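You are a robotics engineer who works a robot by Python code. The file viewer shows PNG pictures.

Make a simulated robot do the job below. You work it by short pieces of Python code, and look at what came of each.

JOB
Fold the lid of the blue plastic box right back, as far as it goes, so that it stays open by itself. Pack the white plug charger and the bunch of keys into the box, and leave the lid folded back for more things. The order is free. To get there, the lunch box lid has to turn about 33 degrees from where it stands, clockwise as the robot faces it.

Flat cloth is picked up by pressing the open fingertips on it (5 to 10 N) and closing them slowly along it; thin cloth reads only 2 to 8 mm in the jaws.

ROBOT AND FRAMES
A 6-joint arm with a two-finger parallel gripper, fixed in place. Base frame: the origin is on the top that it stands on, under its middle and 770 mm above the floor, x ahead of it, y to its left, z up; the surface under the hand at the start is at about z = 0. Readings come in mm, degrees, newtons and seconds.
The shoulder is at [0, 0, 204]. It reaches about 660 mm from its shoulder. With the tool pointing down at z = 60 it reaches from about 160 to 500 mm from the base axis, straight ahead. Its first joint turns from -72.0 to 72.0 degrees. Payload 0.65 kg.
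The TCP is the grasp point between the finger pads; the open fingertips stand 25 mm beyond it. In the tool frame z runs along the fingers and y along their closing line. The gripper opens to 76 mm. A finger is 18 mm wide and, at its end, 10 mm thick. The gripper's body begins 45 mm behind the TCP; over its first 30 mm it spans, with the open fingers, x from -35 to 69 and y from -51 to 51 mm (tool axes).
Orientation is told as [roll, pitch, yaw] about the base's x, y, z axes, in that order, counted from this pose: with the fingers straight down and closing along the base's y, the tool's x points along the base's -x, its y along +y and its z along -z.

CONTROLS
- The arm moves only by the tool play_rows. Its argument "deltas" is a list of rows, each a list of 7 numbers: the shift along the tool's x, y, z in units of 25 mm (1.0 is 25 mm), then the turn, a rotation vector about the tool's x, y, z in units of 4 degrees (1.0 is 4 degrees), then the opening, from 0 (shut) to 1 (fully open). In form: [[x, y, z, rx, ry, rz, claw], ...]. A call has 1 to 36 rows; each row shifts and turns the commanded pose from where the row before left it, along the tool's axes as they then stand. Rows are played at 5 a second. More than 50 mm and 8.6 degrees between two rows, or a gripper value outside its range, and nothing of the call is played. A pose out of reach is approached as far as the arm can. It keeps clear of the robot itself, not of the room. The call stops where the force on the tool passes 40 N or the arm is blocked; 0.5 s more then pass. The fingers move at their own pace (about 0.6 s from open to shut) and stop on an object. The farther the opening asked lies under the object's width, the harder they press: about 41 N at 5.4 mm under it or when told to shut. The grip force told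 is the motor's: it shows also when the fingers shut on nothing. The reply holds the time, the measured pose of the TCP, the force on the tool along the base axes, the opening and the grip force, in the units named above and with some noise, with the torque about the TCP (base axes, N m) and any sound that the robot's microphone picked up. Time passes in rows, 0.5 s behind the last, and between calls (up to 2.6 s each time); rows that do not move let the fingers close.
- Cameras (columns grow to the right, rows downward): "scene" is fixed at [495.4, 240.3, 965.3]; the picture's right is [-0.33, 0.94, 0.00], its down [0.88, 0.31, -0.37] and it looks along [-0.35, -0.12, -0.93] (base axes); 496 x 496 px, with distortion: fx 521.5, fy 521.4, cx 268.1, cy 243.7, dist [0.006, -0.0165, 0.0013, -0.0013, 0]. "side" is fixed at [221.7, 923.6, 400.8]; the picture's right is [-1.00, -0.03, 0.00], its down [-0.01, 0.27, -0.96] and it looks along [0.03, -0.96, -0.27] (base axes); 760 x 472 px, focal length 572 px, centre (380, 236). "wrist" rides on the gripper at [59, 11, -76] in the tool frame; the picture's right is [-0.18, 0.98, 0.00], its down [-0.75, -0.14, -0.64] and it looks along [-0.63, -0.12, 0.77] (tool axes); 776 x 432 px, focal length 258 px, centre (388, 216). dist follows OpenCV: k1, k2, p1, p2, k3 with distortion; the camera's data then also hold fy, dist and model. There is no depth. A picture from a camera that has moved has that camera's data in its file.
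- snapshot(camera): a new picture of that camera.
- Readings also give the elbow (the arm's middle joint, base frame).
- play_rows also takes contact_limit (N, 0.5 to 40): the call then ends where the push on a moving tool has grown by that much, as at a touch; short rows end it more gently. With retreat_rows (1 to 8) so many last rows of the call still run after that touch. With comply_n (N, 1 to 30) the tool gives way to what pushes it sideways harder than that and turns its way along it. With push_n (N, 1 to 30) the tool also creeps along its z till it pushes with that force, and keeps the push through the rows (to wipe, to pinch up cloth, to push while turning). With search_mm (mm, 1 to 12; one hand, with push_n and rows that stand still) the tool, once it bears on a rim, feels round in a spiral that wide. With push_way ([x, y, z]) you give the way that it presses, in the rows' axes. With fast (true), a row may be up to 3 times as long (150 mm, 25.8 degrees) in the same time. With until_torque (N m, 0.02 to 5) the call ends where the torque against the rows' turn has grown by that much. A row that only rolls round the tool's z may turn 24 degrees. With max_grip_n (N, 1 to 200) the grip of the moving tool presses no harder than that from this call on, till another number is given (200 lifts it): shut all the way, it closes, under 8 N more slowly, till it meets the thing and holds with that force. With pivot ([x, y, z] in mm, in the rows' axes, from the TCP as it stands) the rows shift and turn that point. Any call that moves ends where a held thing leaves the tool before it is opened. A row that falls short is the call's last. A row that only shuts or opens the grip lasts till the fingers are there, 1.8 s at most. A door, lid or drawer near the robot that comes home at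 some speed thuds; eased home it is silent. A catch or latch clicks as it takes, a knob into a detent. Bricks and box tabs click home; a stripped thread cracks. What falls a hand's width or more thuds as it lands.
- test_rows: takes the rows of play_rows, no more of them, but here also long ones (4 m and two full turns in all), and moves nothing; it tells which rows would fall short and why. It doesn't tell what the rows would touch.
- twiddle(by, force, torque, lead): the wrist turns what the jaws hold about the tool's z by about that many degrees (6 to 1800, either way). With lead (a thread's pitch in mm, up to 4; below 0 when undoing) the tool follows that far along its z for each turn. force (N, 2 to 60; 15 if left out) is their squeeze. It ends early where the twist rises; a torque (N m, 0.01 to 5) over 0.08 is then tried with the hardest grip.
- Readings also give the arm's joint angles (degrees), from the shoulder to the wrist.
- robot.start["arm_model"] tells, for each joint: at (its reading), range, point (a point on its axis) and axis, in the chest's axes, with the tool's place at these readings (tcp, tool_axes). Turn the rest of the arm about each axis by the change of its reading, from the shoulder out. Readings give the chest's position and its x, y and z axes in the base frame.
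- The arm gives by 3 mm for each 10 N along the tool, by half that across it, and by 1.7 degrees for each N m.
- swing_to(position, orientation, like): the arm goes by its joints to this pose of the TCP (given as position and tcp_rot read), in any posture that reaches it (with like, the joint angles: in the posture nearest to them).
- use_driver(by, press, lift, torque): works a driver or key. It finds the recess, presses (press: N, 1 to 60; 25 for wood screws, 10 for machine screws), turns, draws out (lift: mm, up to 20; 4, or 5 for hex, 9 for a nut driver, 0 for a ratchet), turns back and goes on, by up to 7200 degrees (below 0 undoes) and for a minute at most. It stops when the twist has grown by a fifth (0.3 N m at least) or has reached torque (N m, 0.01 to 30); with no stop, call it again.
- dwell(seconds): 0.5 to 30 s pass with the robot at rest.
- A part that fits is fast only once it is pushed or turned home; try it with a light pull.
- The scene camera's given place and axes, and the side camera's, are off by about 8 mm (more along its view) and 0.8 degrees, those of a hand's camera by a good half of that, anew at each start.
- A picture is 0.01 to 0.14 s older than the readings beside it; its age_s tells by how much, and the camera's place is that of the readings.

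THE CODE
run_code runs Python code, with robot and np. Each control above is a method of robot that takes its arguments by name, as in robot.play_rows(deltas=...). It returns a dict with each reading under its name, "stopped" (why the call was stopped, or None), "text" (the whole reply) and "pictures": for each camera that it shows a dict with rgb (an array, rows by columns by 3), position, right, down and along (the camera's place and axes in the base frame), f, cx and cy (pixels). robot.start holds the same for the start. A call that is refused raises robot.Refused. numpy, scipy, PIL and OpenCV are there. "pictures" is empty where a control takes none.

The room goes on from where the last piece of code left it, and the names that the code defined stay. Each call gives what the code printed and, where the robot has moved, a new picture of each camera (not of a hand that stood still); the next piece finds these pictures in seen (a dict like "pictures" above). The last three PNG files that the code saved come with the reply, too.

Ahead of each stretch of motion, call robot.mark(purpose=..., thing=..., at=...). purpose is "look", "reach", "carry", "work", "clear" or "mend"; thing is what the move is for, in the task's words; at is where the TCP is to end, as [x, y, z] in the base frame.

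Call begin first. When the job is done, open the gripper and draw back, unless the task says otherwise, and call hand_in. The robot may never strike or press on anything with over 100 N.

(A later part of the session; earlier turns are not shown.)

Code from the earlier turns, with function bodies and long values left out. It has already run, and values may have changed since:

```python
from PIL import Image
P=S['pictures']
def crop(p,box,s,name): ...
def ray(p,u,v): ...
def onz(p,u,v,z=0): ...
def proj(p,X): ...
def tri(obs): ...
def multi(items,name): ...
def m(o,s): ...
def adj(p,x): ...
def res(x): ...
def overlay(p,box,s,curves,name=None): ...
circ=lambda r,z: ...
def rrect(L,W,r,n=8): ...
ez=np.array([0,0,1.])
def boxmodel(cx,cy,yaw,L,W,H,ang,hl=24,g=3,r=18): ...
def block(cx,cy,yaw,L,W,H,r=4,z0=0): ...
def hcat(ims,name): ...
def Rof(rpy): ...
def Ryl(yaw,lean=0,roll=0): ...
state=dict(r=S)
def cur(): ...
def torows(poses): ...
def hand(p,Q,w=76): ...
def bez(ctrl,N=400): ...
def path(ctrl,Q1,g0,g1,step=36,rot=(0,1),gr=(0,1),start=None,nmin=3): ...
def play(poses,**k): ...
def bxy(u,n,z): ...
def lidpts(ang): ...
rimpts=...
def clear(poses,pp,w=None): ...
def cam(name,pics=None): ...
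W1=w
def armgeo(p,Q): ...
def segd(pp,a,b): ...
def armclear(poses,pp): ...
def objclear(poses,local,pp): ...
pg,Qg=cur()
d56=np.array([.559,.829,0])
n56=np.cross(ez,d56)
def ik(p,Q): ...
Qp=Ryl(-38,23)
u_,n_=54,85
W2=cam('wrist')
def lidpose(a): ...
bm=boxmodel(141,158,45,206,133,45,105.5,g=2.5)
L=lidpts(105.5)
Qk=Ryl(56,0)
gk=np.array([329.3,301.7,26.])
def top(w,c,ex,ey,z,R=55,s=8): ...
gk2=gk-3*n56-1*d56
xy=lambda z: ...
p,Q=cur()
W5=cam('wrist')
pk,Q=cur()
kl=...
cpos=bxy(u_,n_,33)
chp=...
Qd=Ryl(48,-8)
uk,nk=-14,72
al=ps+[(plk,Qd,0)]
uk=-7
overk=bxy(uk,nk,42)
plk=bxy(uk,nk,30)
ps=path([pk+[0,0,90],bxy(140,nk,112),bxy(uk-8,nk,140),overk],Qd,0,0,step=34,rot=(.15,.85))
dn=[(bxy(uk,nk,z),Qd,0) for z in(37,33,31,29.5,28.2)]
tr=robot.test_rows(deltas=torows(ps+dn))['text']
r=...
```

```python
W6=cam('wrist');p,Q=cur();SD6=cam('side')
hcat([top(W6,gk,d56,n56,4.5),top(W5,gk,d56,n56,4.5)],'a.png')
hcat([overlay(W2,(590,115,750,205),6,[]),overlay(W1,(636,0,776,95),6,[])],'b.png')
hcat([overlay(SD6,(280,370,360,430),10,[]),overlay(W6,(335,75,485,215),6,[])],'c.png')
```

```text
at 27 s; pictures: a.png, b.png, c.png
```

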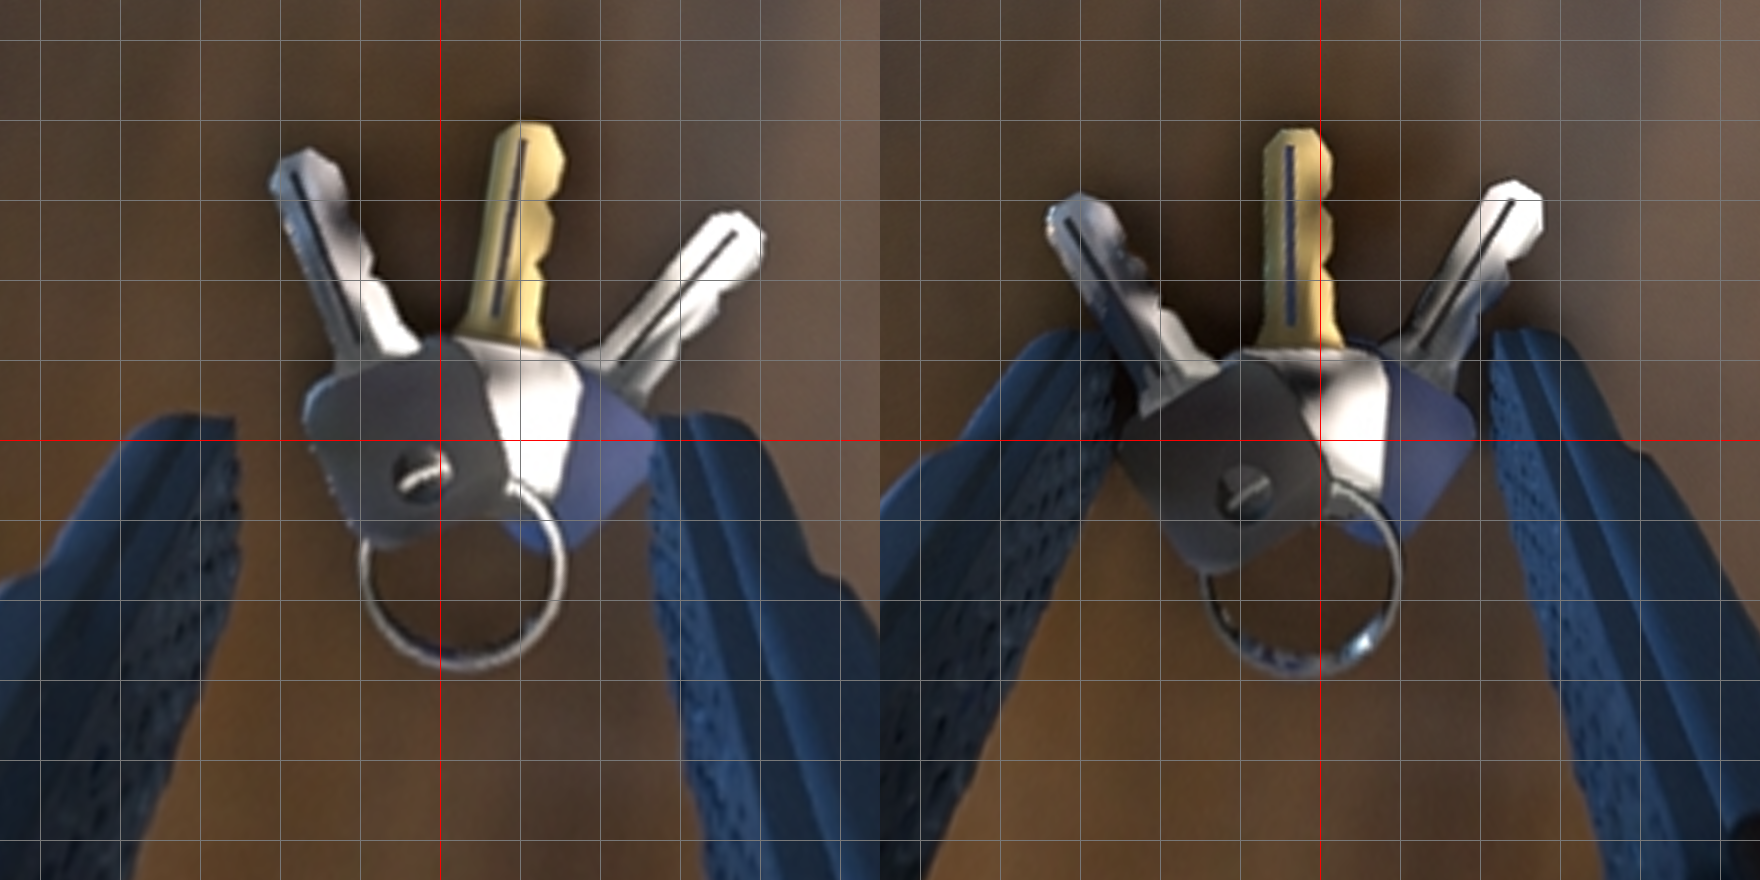

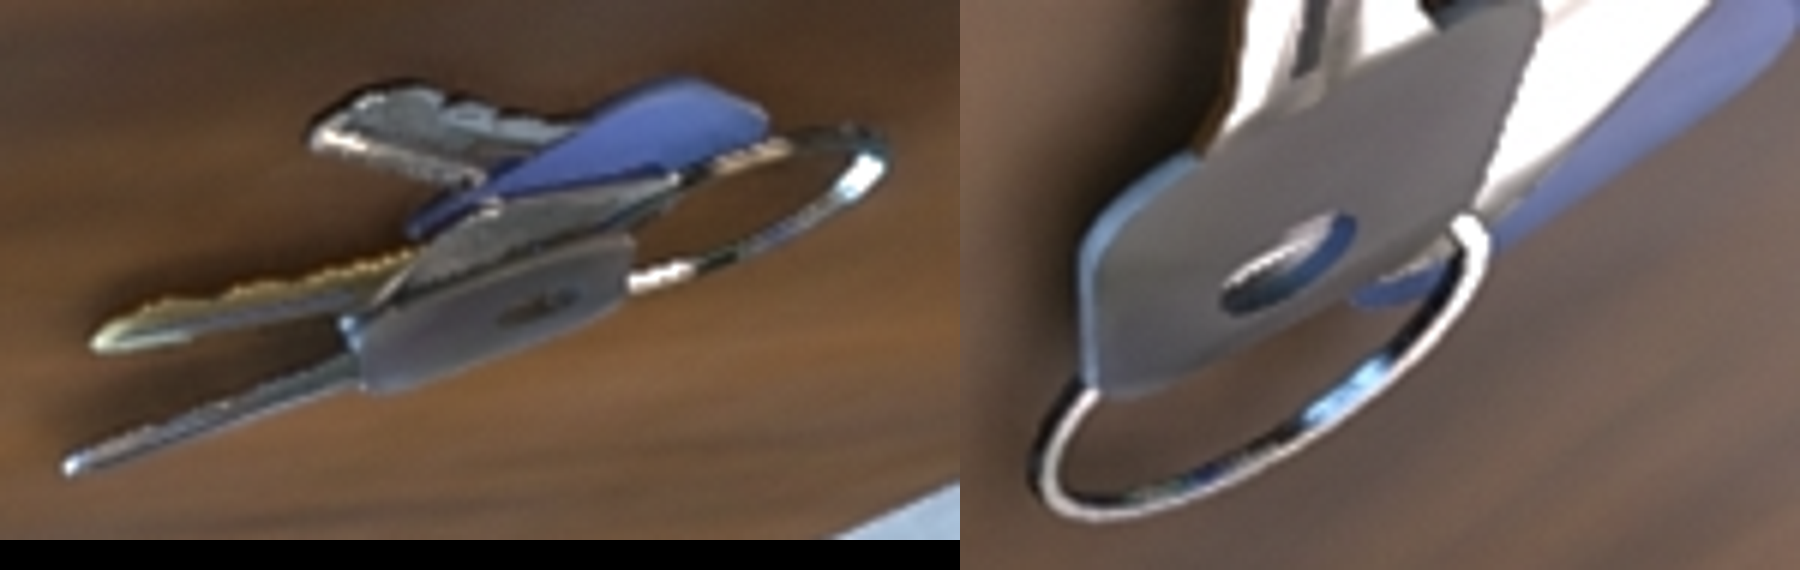

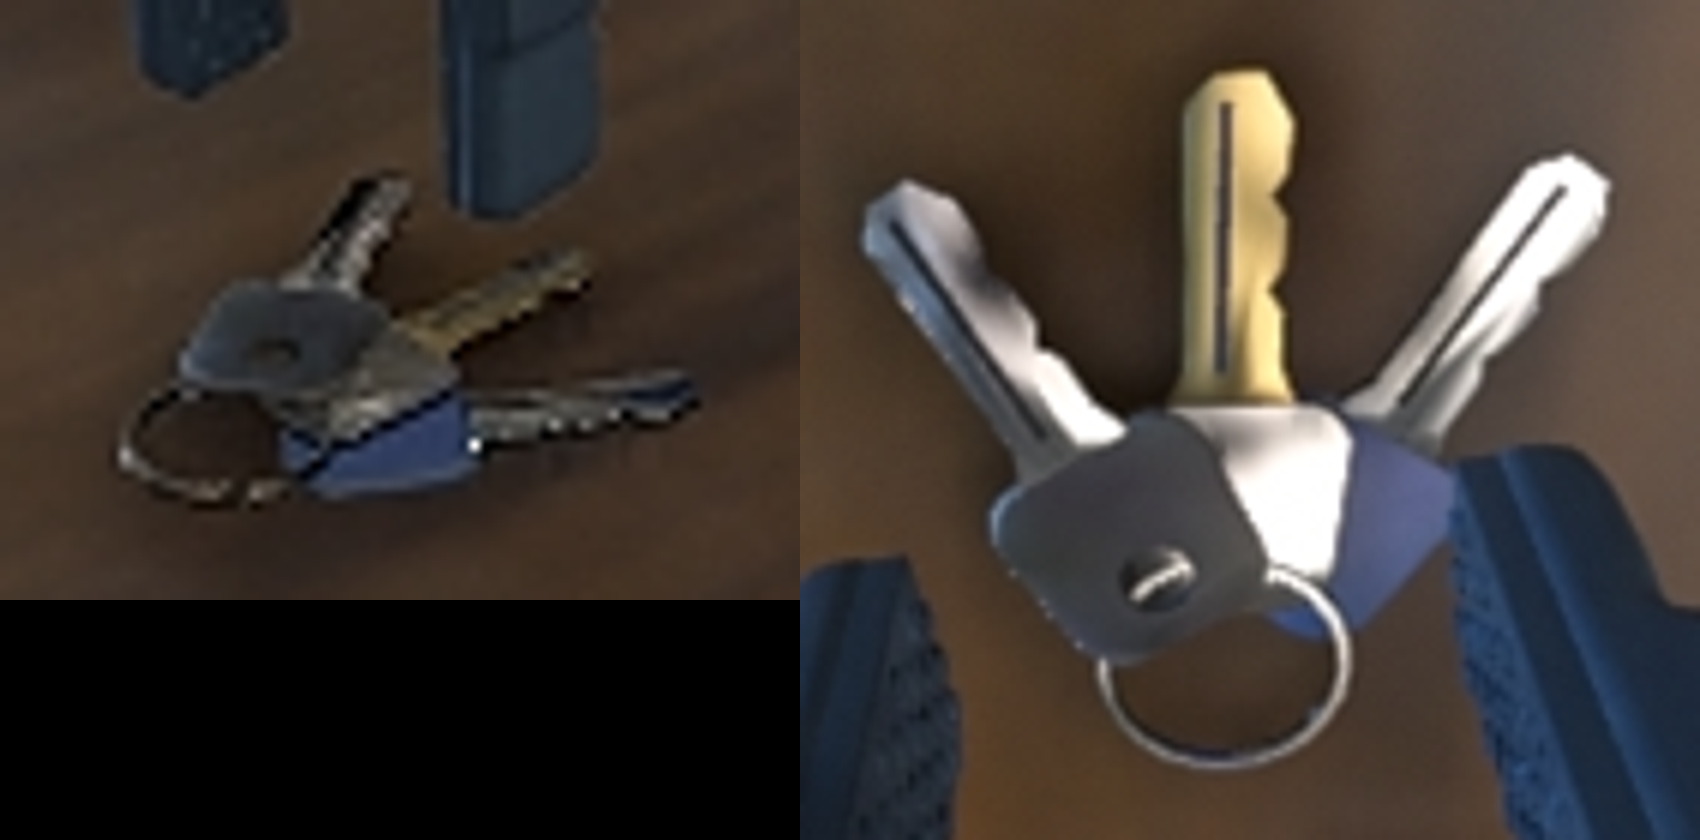

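```python
gk3=gk+6.0*n56-5.5*d56;gk3[2]=25
Qk3=Ryl(-42.8,0);hov=np.r_[gk3[:2],44]
ps=path([hov],Qk3,40,76,gr=(0,.3))
ps=[(a,b,76) for a,b,c in ps]
robot.mark(purpose='mend',thing='bunch of keys',at=gk3.round(1).tolist())
r=play(ps)
W7=cam('wrist');p,Q=cur()
ey=Qk3.apply([0,1,0]);ex=-Qk3.apply([1,0,0])
top(W7,gk3,ex,ey,4.5,s=9).save('a.png')
overlay(W7,(270,60,540,260),4,hand(gk3,Qk3,76)[:12]+hand(p,Q,76)[:12],'b.png')
```

```text
t: 31.2
position: [321.1, 300.4, 45.2]
tcp_rot: [0.1, -0.1, -42.5]
ft_force: [0.1, -0.4, 1.3]
wrist_torque: [-0.01, 0.0, -0.02]
gripper_width: 76.2
grip_force: 0.2
joint angles: [-43.1, 57.1, 0.0, 120.9, -0.1, 89.9, 85.6]
elbow: [121.0, 116.9, 313.5]
joints allow a turn about the tool's z of: [80.0, -250.0]
chest position: [-0.0, -0.1, 203.9]
chest axes: [[1.0, 0.0, 0.0], [0.0, 1.0, 0.0], [0.0, 0.0, 1.0]]
at 31 s; pictures: scene, wrist, side, a.png, b.png
```

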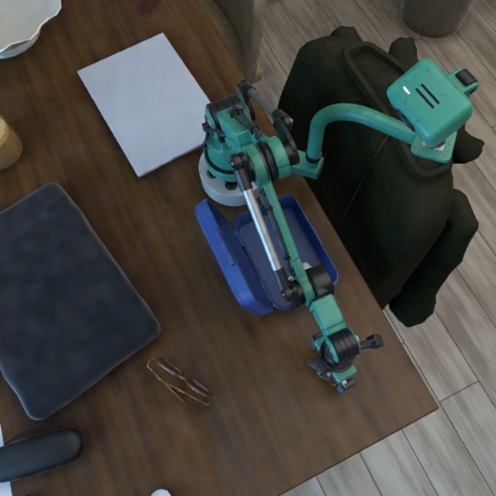

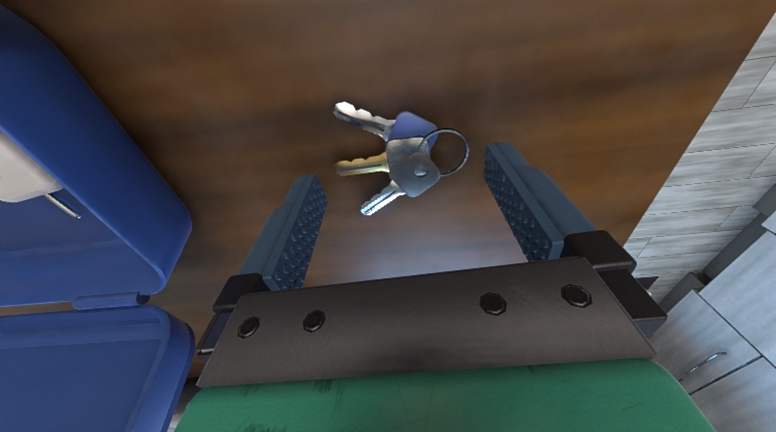

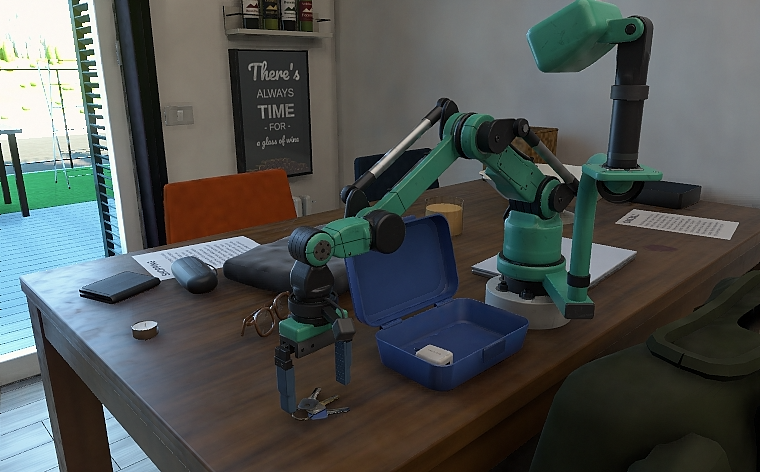

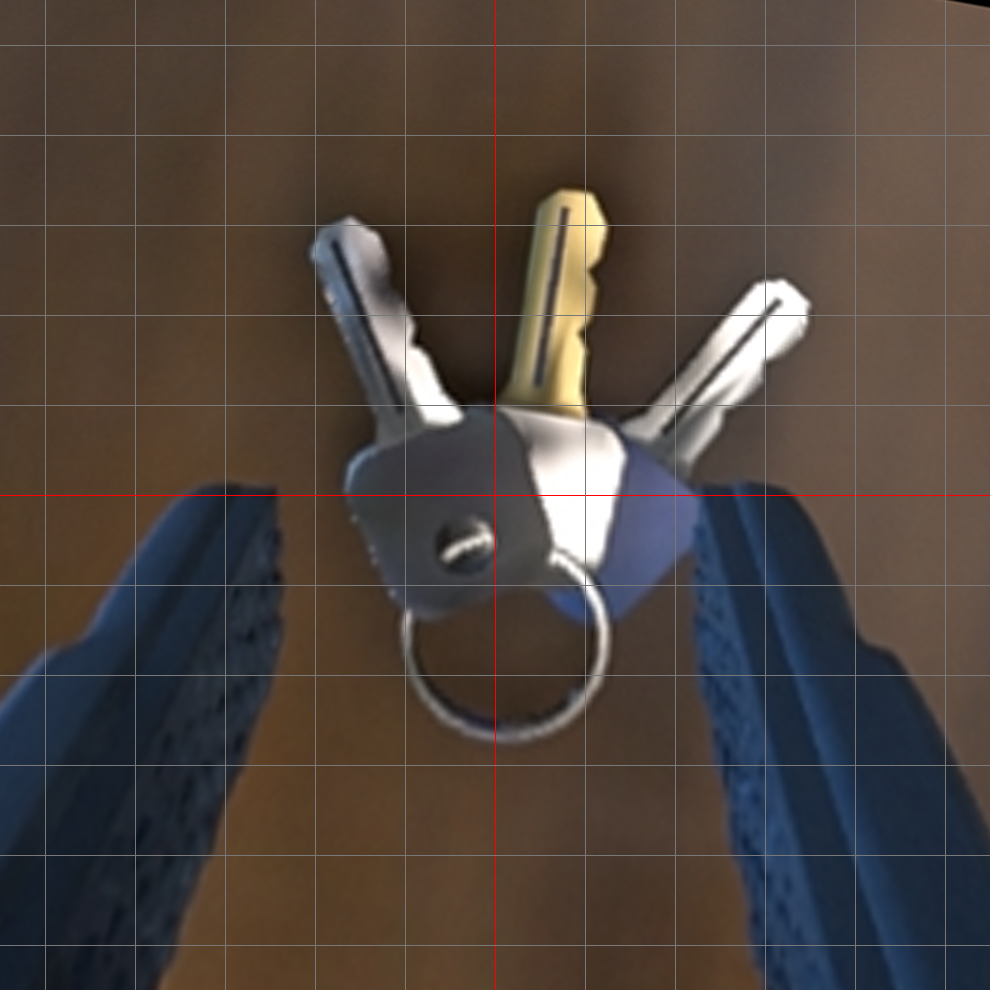

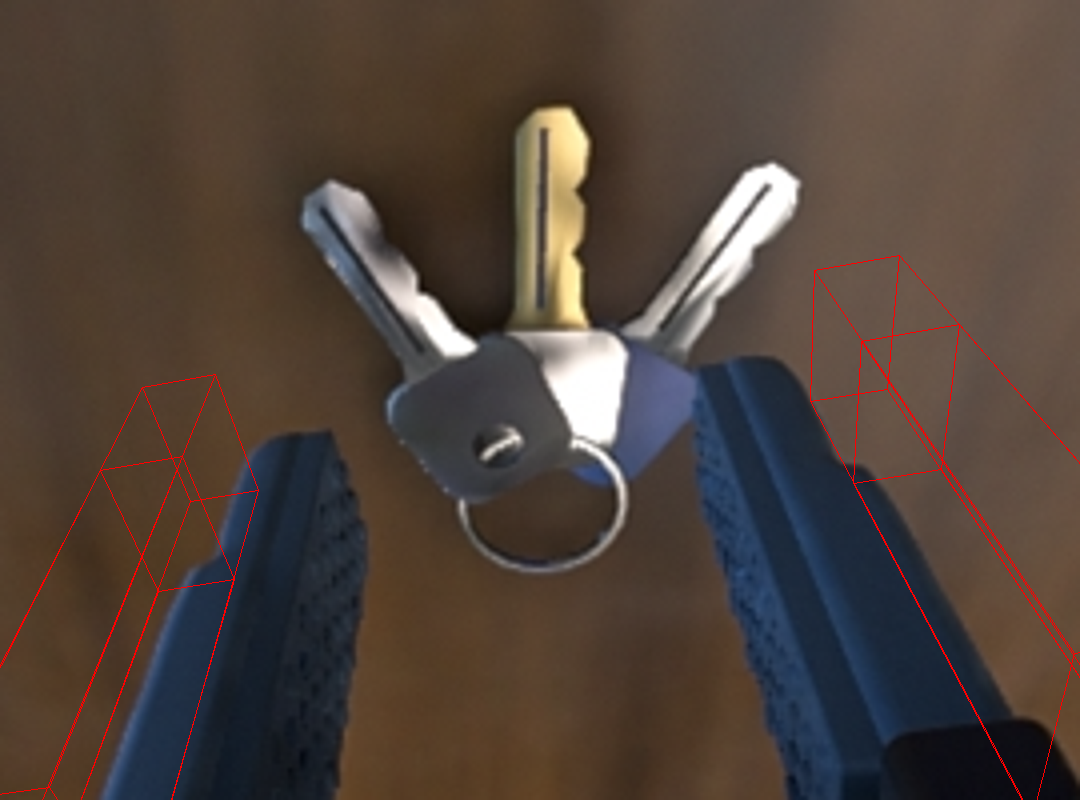

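```python
W7=cam('wrist');p,Q=cur()
top(W7,gk3,ex,ey,4.5,s=10).save('a.png')
overlay(W7,(270,60,540,260),4,hand(gk3,Qk3,76)[:12]+hand(p,Q,76)[:12],'b.png')
```

```text
at 31 s; pictures: a.png, b.png
```

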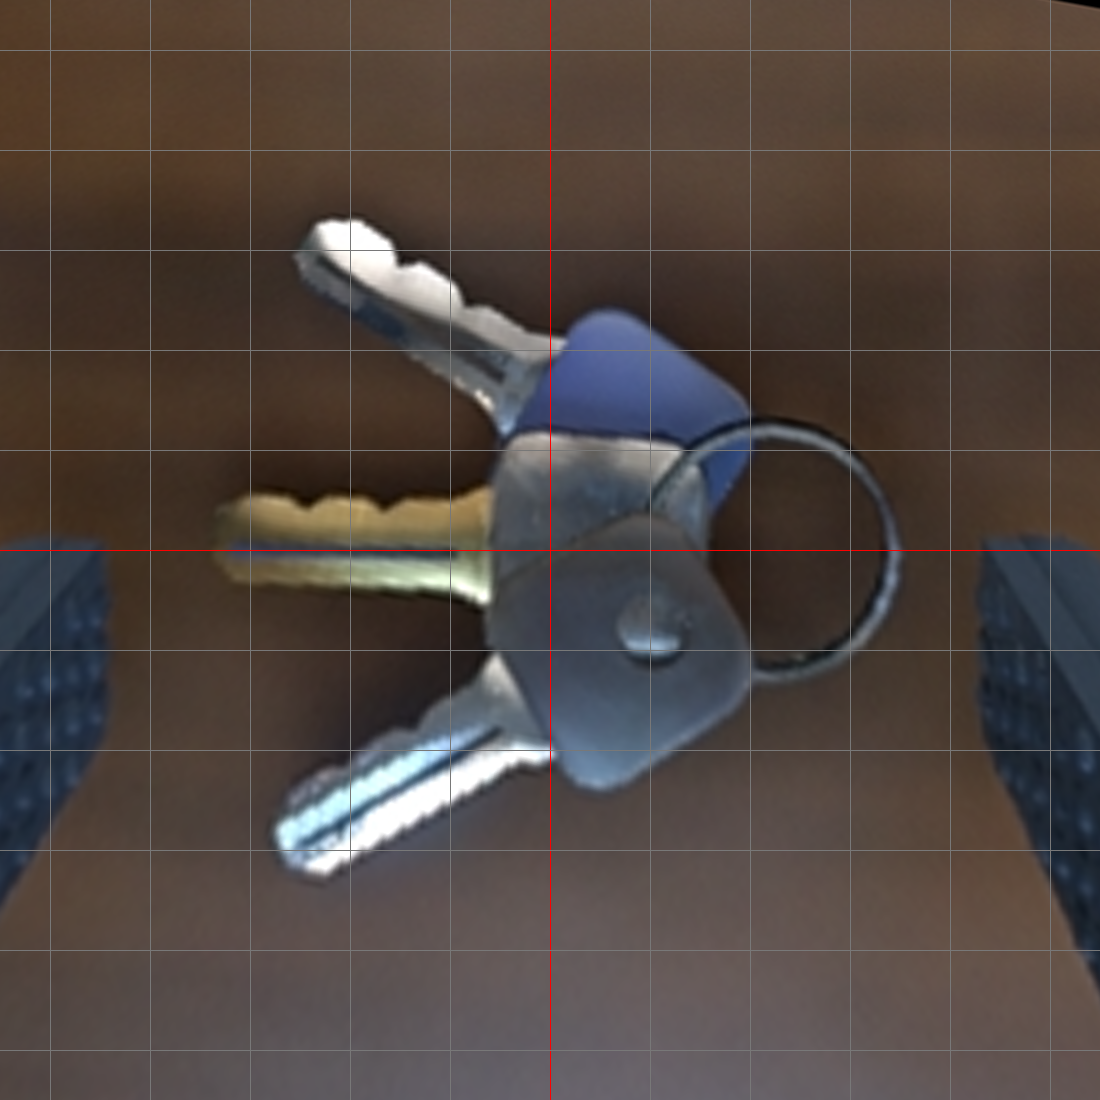

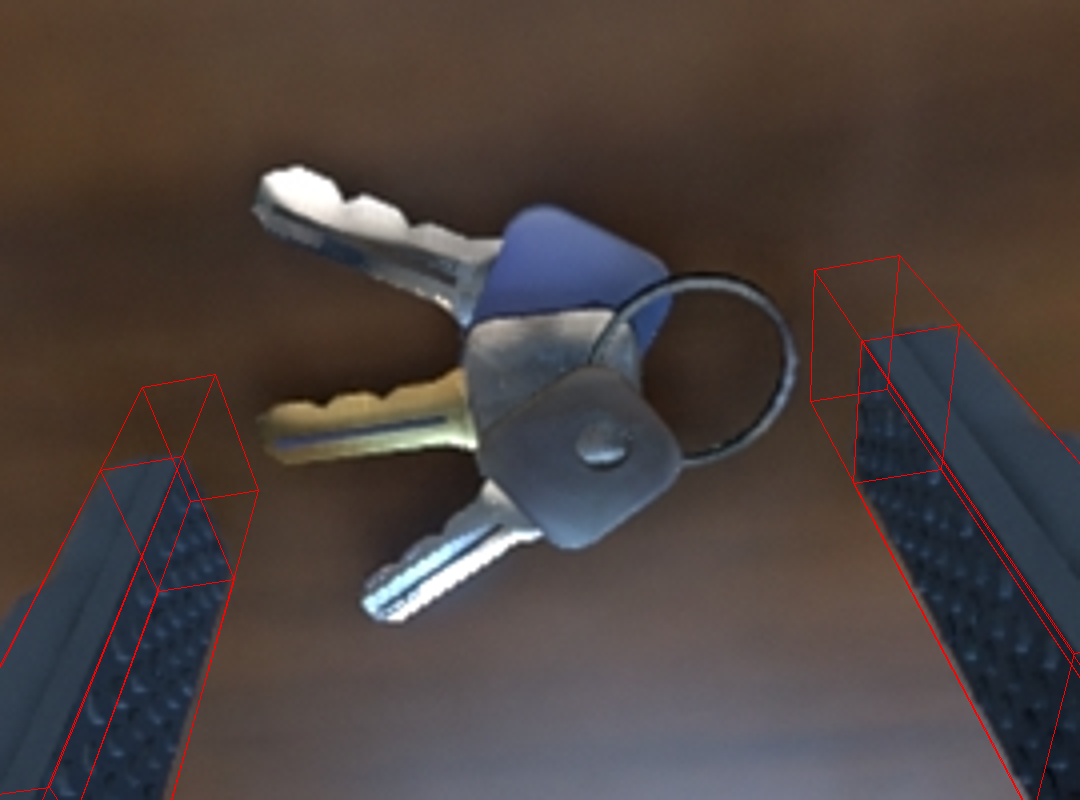

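```python
gk4=gk3+0.6*ey-0.5*ex
xy=lambda z:np.r_[gk4[:2],z]
Qk4=Ryl(-43.3,0)
robot.mark(purpose='mend',thing='bunch of keys',at=gk4.round(1).tolist())
r=play([(xy(z),Qk4,76) for z in(36,30,27,25.6,24.5,23.5)],contact_limit=3)
p,Q=cur()
if p[2]<26.6 and r['ft_force'][2]<6:
    r=robot.play_rows(deltas=[[0,0,0,0,0,0,0]],max_grip_n=10);state['r']=r;print(r['text'])
```

```text
t: 33.1
position: [320.3, 301.0, 25.5]
tcp_rot: [0.0, -0.1, -43.2]
ft_force: [-1.0, 0.4, 0.2]
wrist_torque: [-0.02, 0.02, -0.02]
gripper_width: 76.2
grip_force: 0.1
joint angles: [-43.2, 60.4, 0.0, 124.0, -0.1, 90.0, 86.5]
elbow: [126.4, 117.7, 303.1]
joints allow a turn about the tool's z of: [80.0, -250.0]
chest position: [-0.0, -0.1, 203.9]
chest axes: [[1.0, 0.0, 0.0], [0.0, 1.0, 0.0], [0.0, 0.0, 1.0]]
stopped in row 6: the force on the tool changed by as much as was asked; the commanded pose now lies on the row's line, as far along as the tool got
t: 34.0
position: [320.4, 301.0, 25.4]
tcp_rot: [0.0, -0.1, -43.2]
ft_force: [0.2, -0.4, 0.6]
mean force: [-0.25, -0.07, 0.13]
wrist_torque: [0.02, 0.0, -0.04]
gripper_width: 69.2
grip_force: 9.5
joint angles: [-43.2, 60.4, 0.0, 124.0, -0.1, 90.0, 86.5]
elbow: [126.4, 117.7, 303.1]
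joints allow a turn about the tool's z of: [80.0, -250.0]
chest position: [-0.0, -0.1, 203.9]
chest axes: [[1.0, 0.0, 0.0], [0.0, 1.0, 0.0], [0.0, 0.0, 1.0]]
at 34 s; pictures: scene, wrist, side
```

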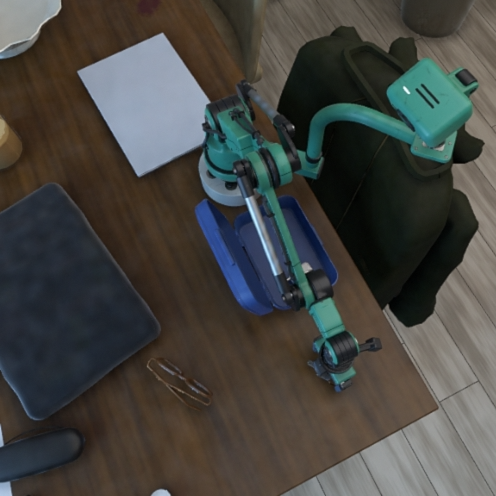

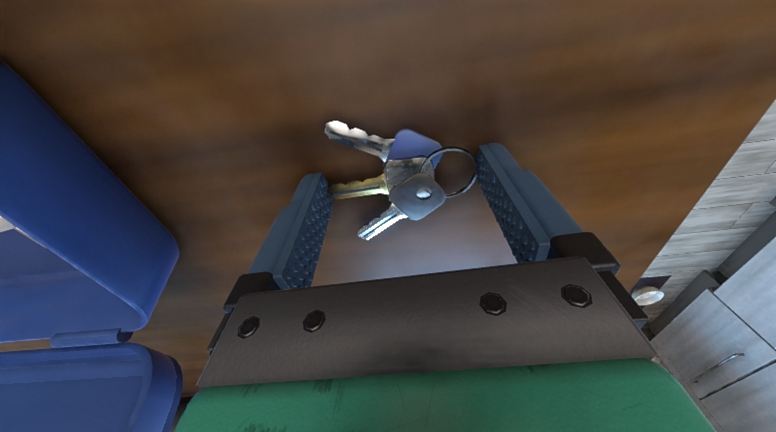

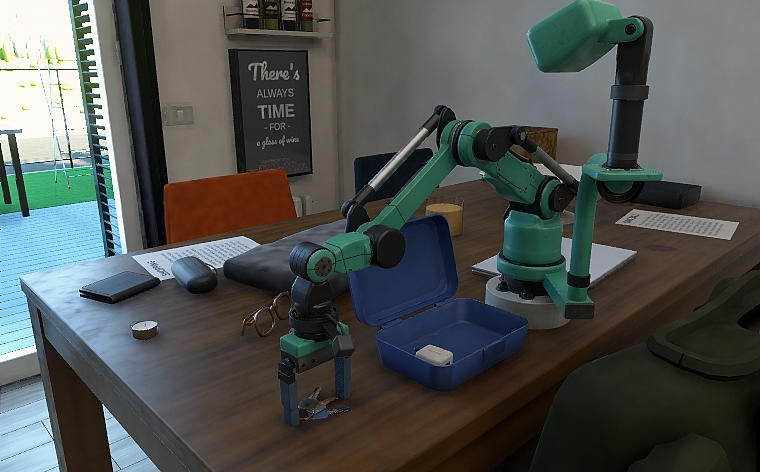

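```python
pk,Qkk=cur()
Qd=Ryl(45,-8);uk,nk=-7,70
plk=bxy(uk,nk,29.5)
robot.mark(purpose='carry',thing='bunch of keys',at=plk.round(1).tolist())
r=play([(pk+[0,0,z],Qkk,0) for z in(2,7,15,22)])
```

```text
t: 35.2
position: [322.4, 300.9, 45.4]
tcp_rot: [0.0, -0.1, -43.2]
ft_force: [0.5, 0.8, -0.7]
wrist_torque: [-0.04, 0.0, 0.02]
gripper_width: 69.2
grip_force: 9.5
joint angles: [-43.2, 56.8, 0.0, 120.2, -0.1, 90.0, 86.5]
elbow: [122.2, 114.8, 317.1]
joints allow a turn about the tool's z of: [80.0, -250.0]
chest position: [-0.0, -0.1, 203.9]
chest axes: [[1.0, 0.0, 0.0], [0.0, 1.0, 0.0], [0.0, 0.0, 1.0]]
at 35 s; pictures: scene, wrist, side
```

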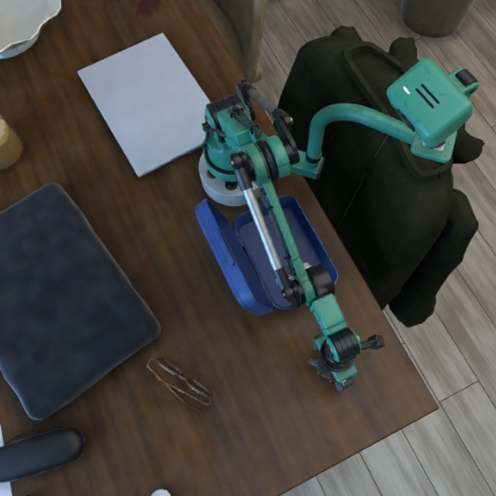

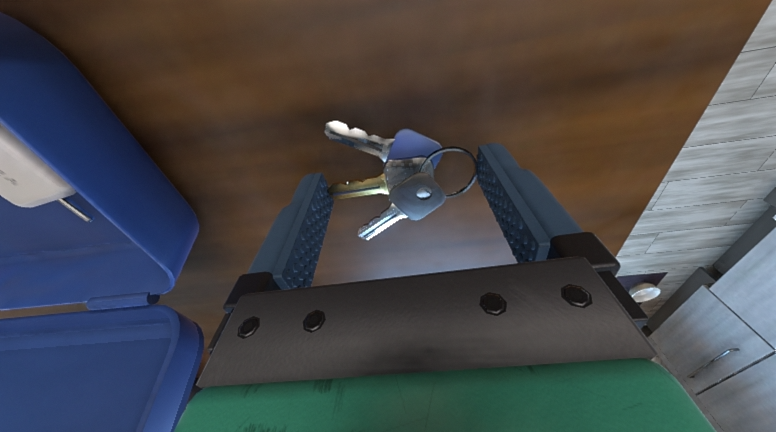

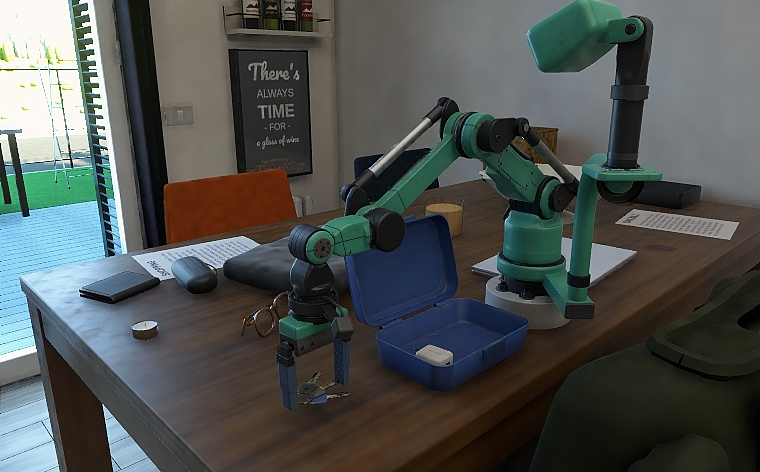

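```python
p,Q=cur()
kl=np.array([[x,y,z] for x,y in((0,-35),(31,-25),(-32,-26),(24,6),(-24,6),(13,22),(-13,22),(0,35)) for z in(25.4,17)])
uk=-6;overk=bxy(uk,nk,42)
ps=path([p+[-8,-5,65],bxy(140,nk,112),bxy(uk-8,nk,138),overk],Qd,0,0,step=32,rot=(.02,.88))
dn=[(bxy(uk,nk,z),Qd,0) for z in(37,33,31,29.5,28.2,27.2)]
tr=robot.test_rows(deltas=torows(ps+dn))['text'];al=ps+dn
c1,c2,c3,c4,c5=clear(al,L,76),armclear(al,L),clear(al,rimpts,76),objclear(al,kl,rimpts),objclear(al,kl,chp)
print(tr,c1,c2,c3,c4,c5,ik(*dn[-1][:2]),sep='\n')
if 'every row' in tr and min(c1+c2+c3+c4+c5)>=10:
    r=play(ps)
    if not r['stopped'] and r['gripper_width']>60:
        r=play(dn,contact_limit=2.5)
```

```text
every row is in reach
[77, 76, 75, 69, 60, 49, 38, 30, 28, 27, 27, 25, 24, 23, 20, 18, 18, 18, 18, 18, 18, 18, 18, 18, 18, 18]
[42, 44, 48, 55, 62, 70, 77, 82, 86, 88, 89, 88, 85, 80, 73, 66, 60, 57, 56, 55, 53, 51, 49, 48, 48, 47]
[72, 71, 67, 60, 50, 41, 35, 36, 39, 39, 38, 39, 35, 29, 20, 14, 14, 14, 14, 13, 13, 13, 13, 13, 13, 13]
[90, 88, 85, 78, 68, 56, 43, 37, 39, 39, 37, 40, 43, 41, 34, 31, 31, 31, 31, 31, 31, 32, 32, 33, 33, 34]
[116, 114, 111, 106, 99, 89, 77, 66, 60, 59, 59, 53, 48, 40, 30, 21, 18, 17, 18, 17, 17, 17, 17, 17, 17, 17]
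[48, 24, 167]
t: 39.5
position: [134.4, 154.2, 43.8]
tcp_rot: [0.4, 8.3, 44.5]
ft_force: [-1.1, -0.2, -0.5]
wrist_torque: [-0.02, 0.01, 0.0]
gripper_width: 69.2
grip_force: 10.0
joint angles: [-48.5, 16.7, 0.0, 159.0, 0.8, 98.3, 3.9]
elbow: [39.7, 44.4, 396.5]
joints allow a turn about the tool's z of: [160.0, -170.0]
chest position: [-0.0, -0.1, 203.9]
chest axes: [[1.0, 0.0, 0.0], [0.0, 1.0, 0.0], [0.0, 0.0, 1.0]]
t: 41.2
position: [135.9, 155.6, 29.9]
tcp_rot: [0.0, 7.9, 45.1]
ft_force: [-0.2, -0.3, 0.4]
wrist_torque: [-0.04, -0.04, 0.02]
gripper_width: 69.2
grip_force: 9.9
joint angles: [-48.4, 23.2, 0.0, 165.3, 0.5, 97.8, 3.3]
elbow: [53.3, 59.2, 386.0]
joints allow a turn about the tool's z of: [160.0, -170.0]
chest position: [-0.0, -0.1, 203.9]
chest axes: [[1.0, 0.0, 0.0], [0.0, 1.0, 0.0], [0.0, 0.0, 1.0]]
stopped in row 6: the force on the tool changed by as much as was asked; the commanded pose now lies on the row's line, as far along as the tool got
at 41 s; pictures: scene, wrist, side
```

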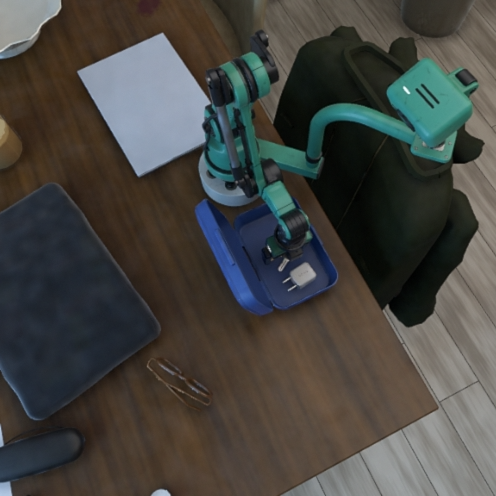

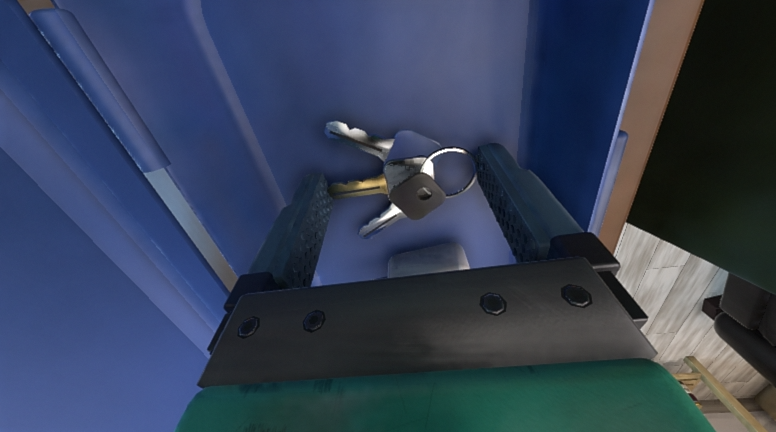

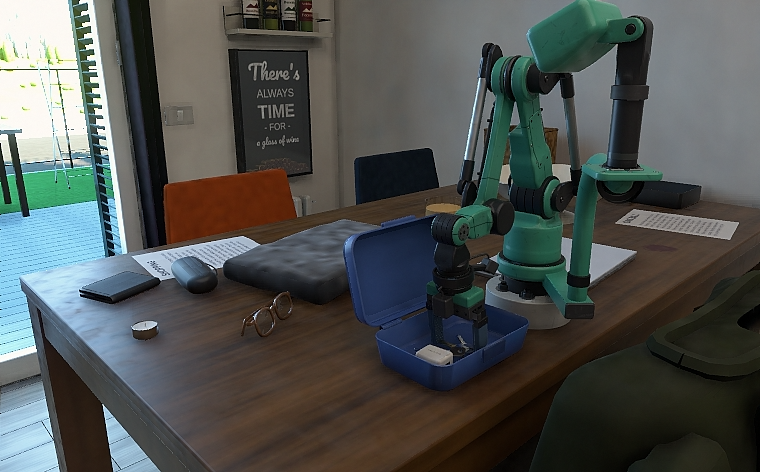

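```python
p,Q=cur();end=bxy(15,85,260)
ps=path([p+[2,2,120],end],Ryl(45,0),76,76,step=42,rot=(.2,1))
print(clear(ps,L),clear(ps,rimpts),armclear(ps,L))
robot.mark(purpose='clear',thing='bunch of keys',at=end.round(1).tolist())
r=play([(p,Q,76)]+ps)
```

```text
[19, 19, 24, 35, 47, 60, 72, 85, 90] [13, 12, 22, 56, 94, 130, 161, 182, 190] [54, 61, 77, 106, 140, 174, 204, 224, 232]
t: 43.8
position: [140.0, 179.8, 260.3]
tcp_rot: [-0.3, 0.2, 45.1]
ft_force: [-0.1, 0.5, -0.1]
wrist_torque: [0.02, 0.01, 0.01]
gripper_width: 76.4
grip_force: 0.0
joint angles: [-52.5, -19.7, 0.0, 80.2, -0.3, 90.2, 7.4]
elbow: [-41.1, -52.8, 391.8]
joints allow a turn about the tool's z of: [160.0, -180.0]
chest position: [-0.0, -0.1, 203.9]
chest axes: [[1.0, 0.0, 0.0], [0.0, 1.0, 0.0], [0.0, 0.0, 1.0]]
at 44 s; pictures: scene, wrist, side
```

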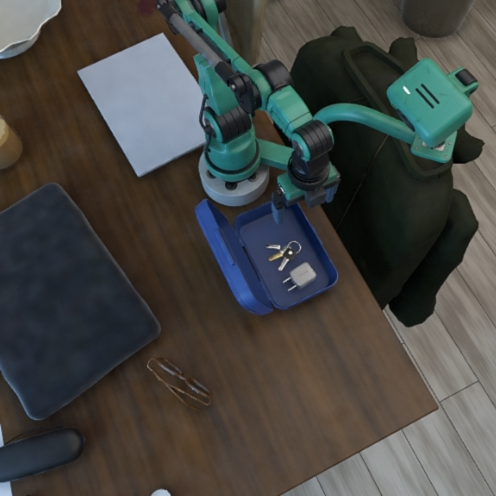

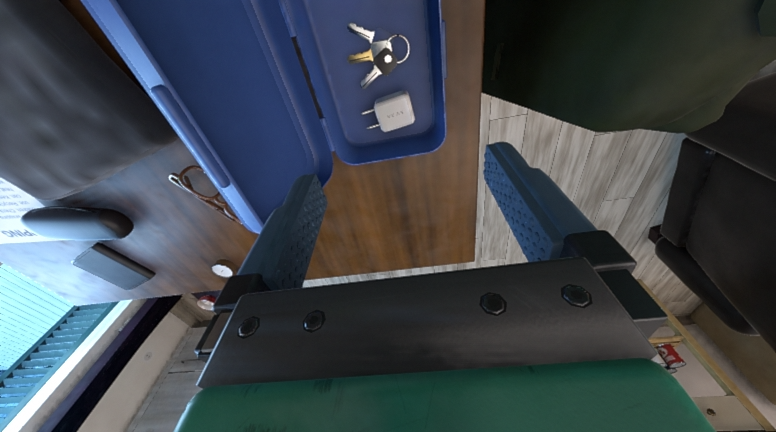

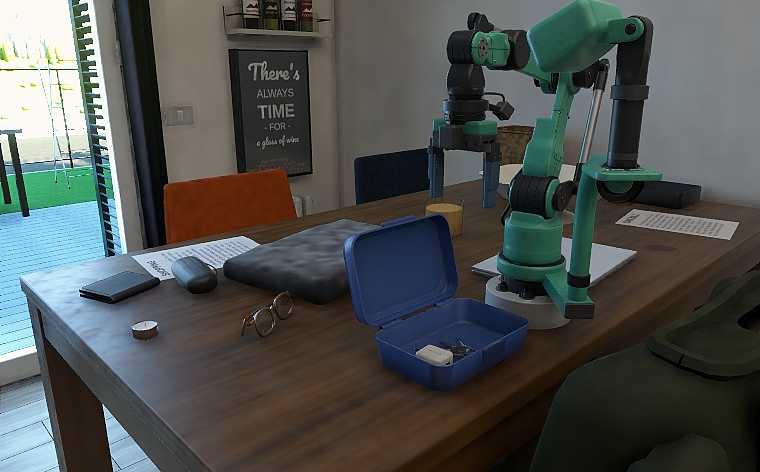

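```python
hcat([overlay(cam('scene'),(180,180,360,330),4.5,bm),overlay(cam('side'),(330,200,550,400),3.4,bm)],'a.png')
d=[Image.fromarray(np.clip(3*np.abs(seen[k]['rgb'].astype(int)-P[k]['rgb']),0,255).astype('uint8')) for k in('scene','side')]
hcat(d,'b.png')
```

```text
at 44 s; pictures: a.png, b.png
```

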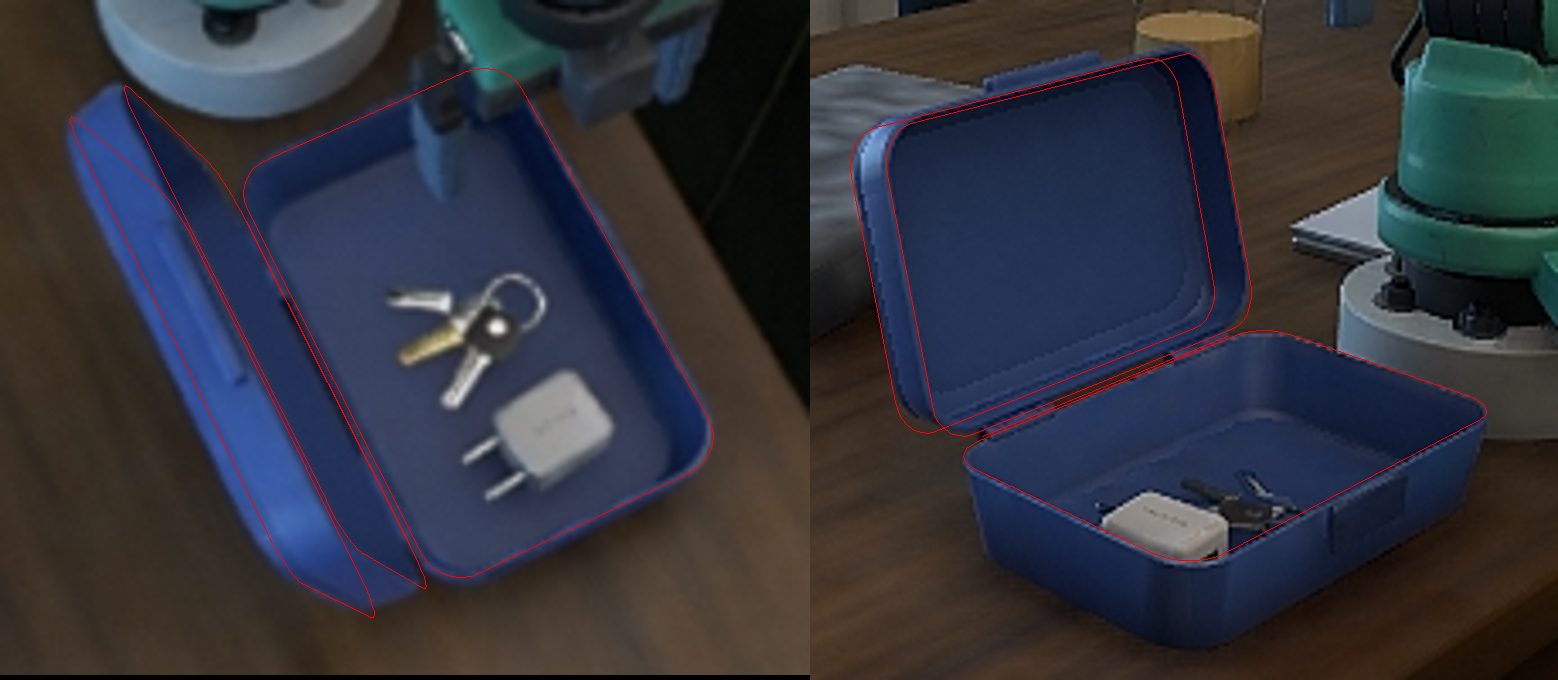

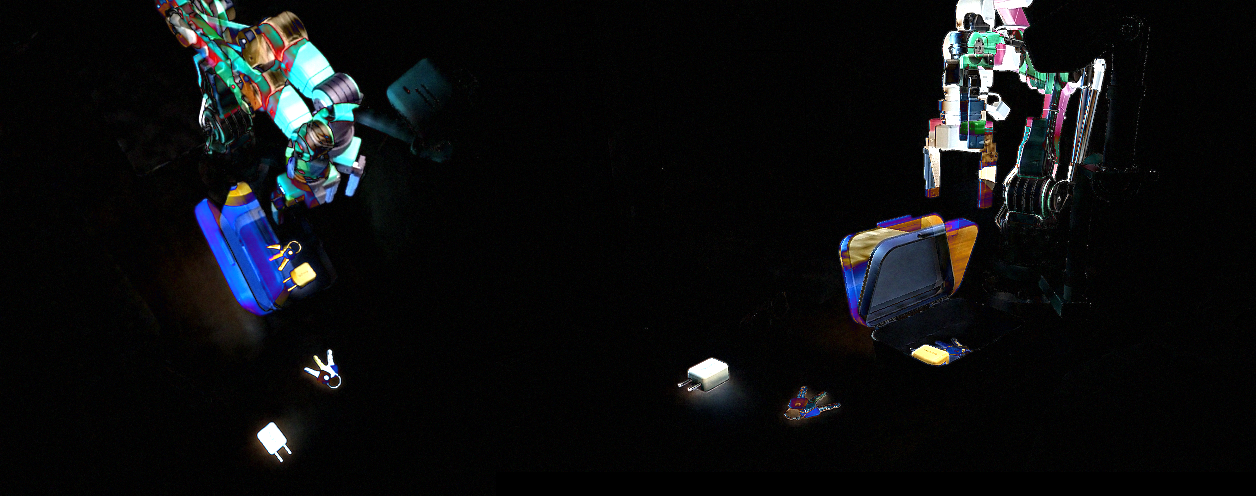

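Request:
hand_in()

```text
Handed in.
```

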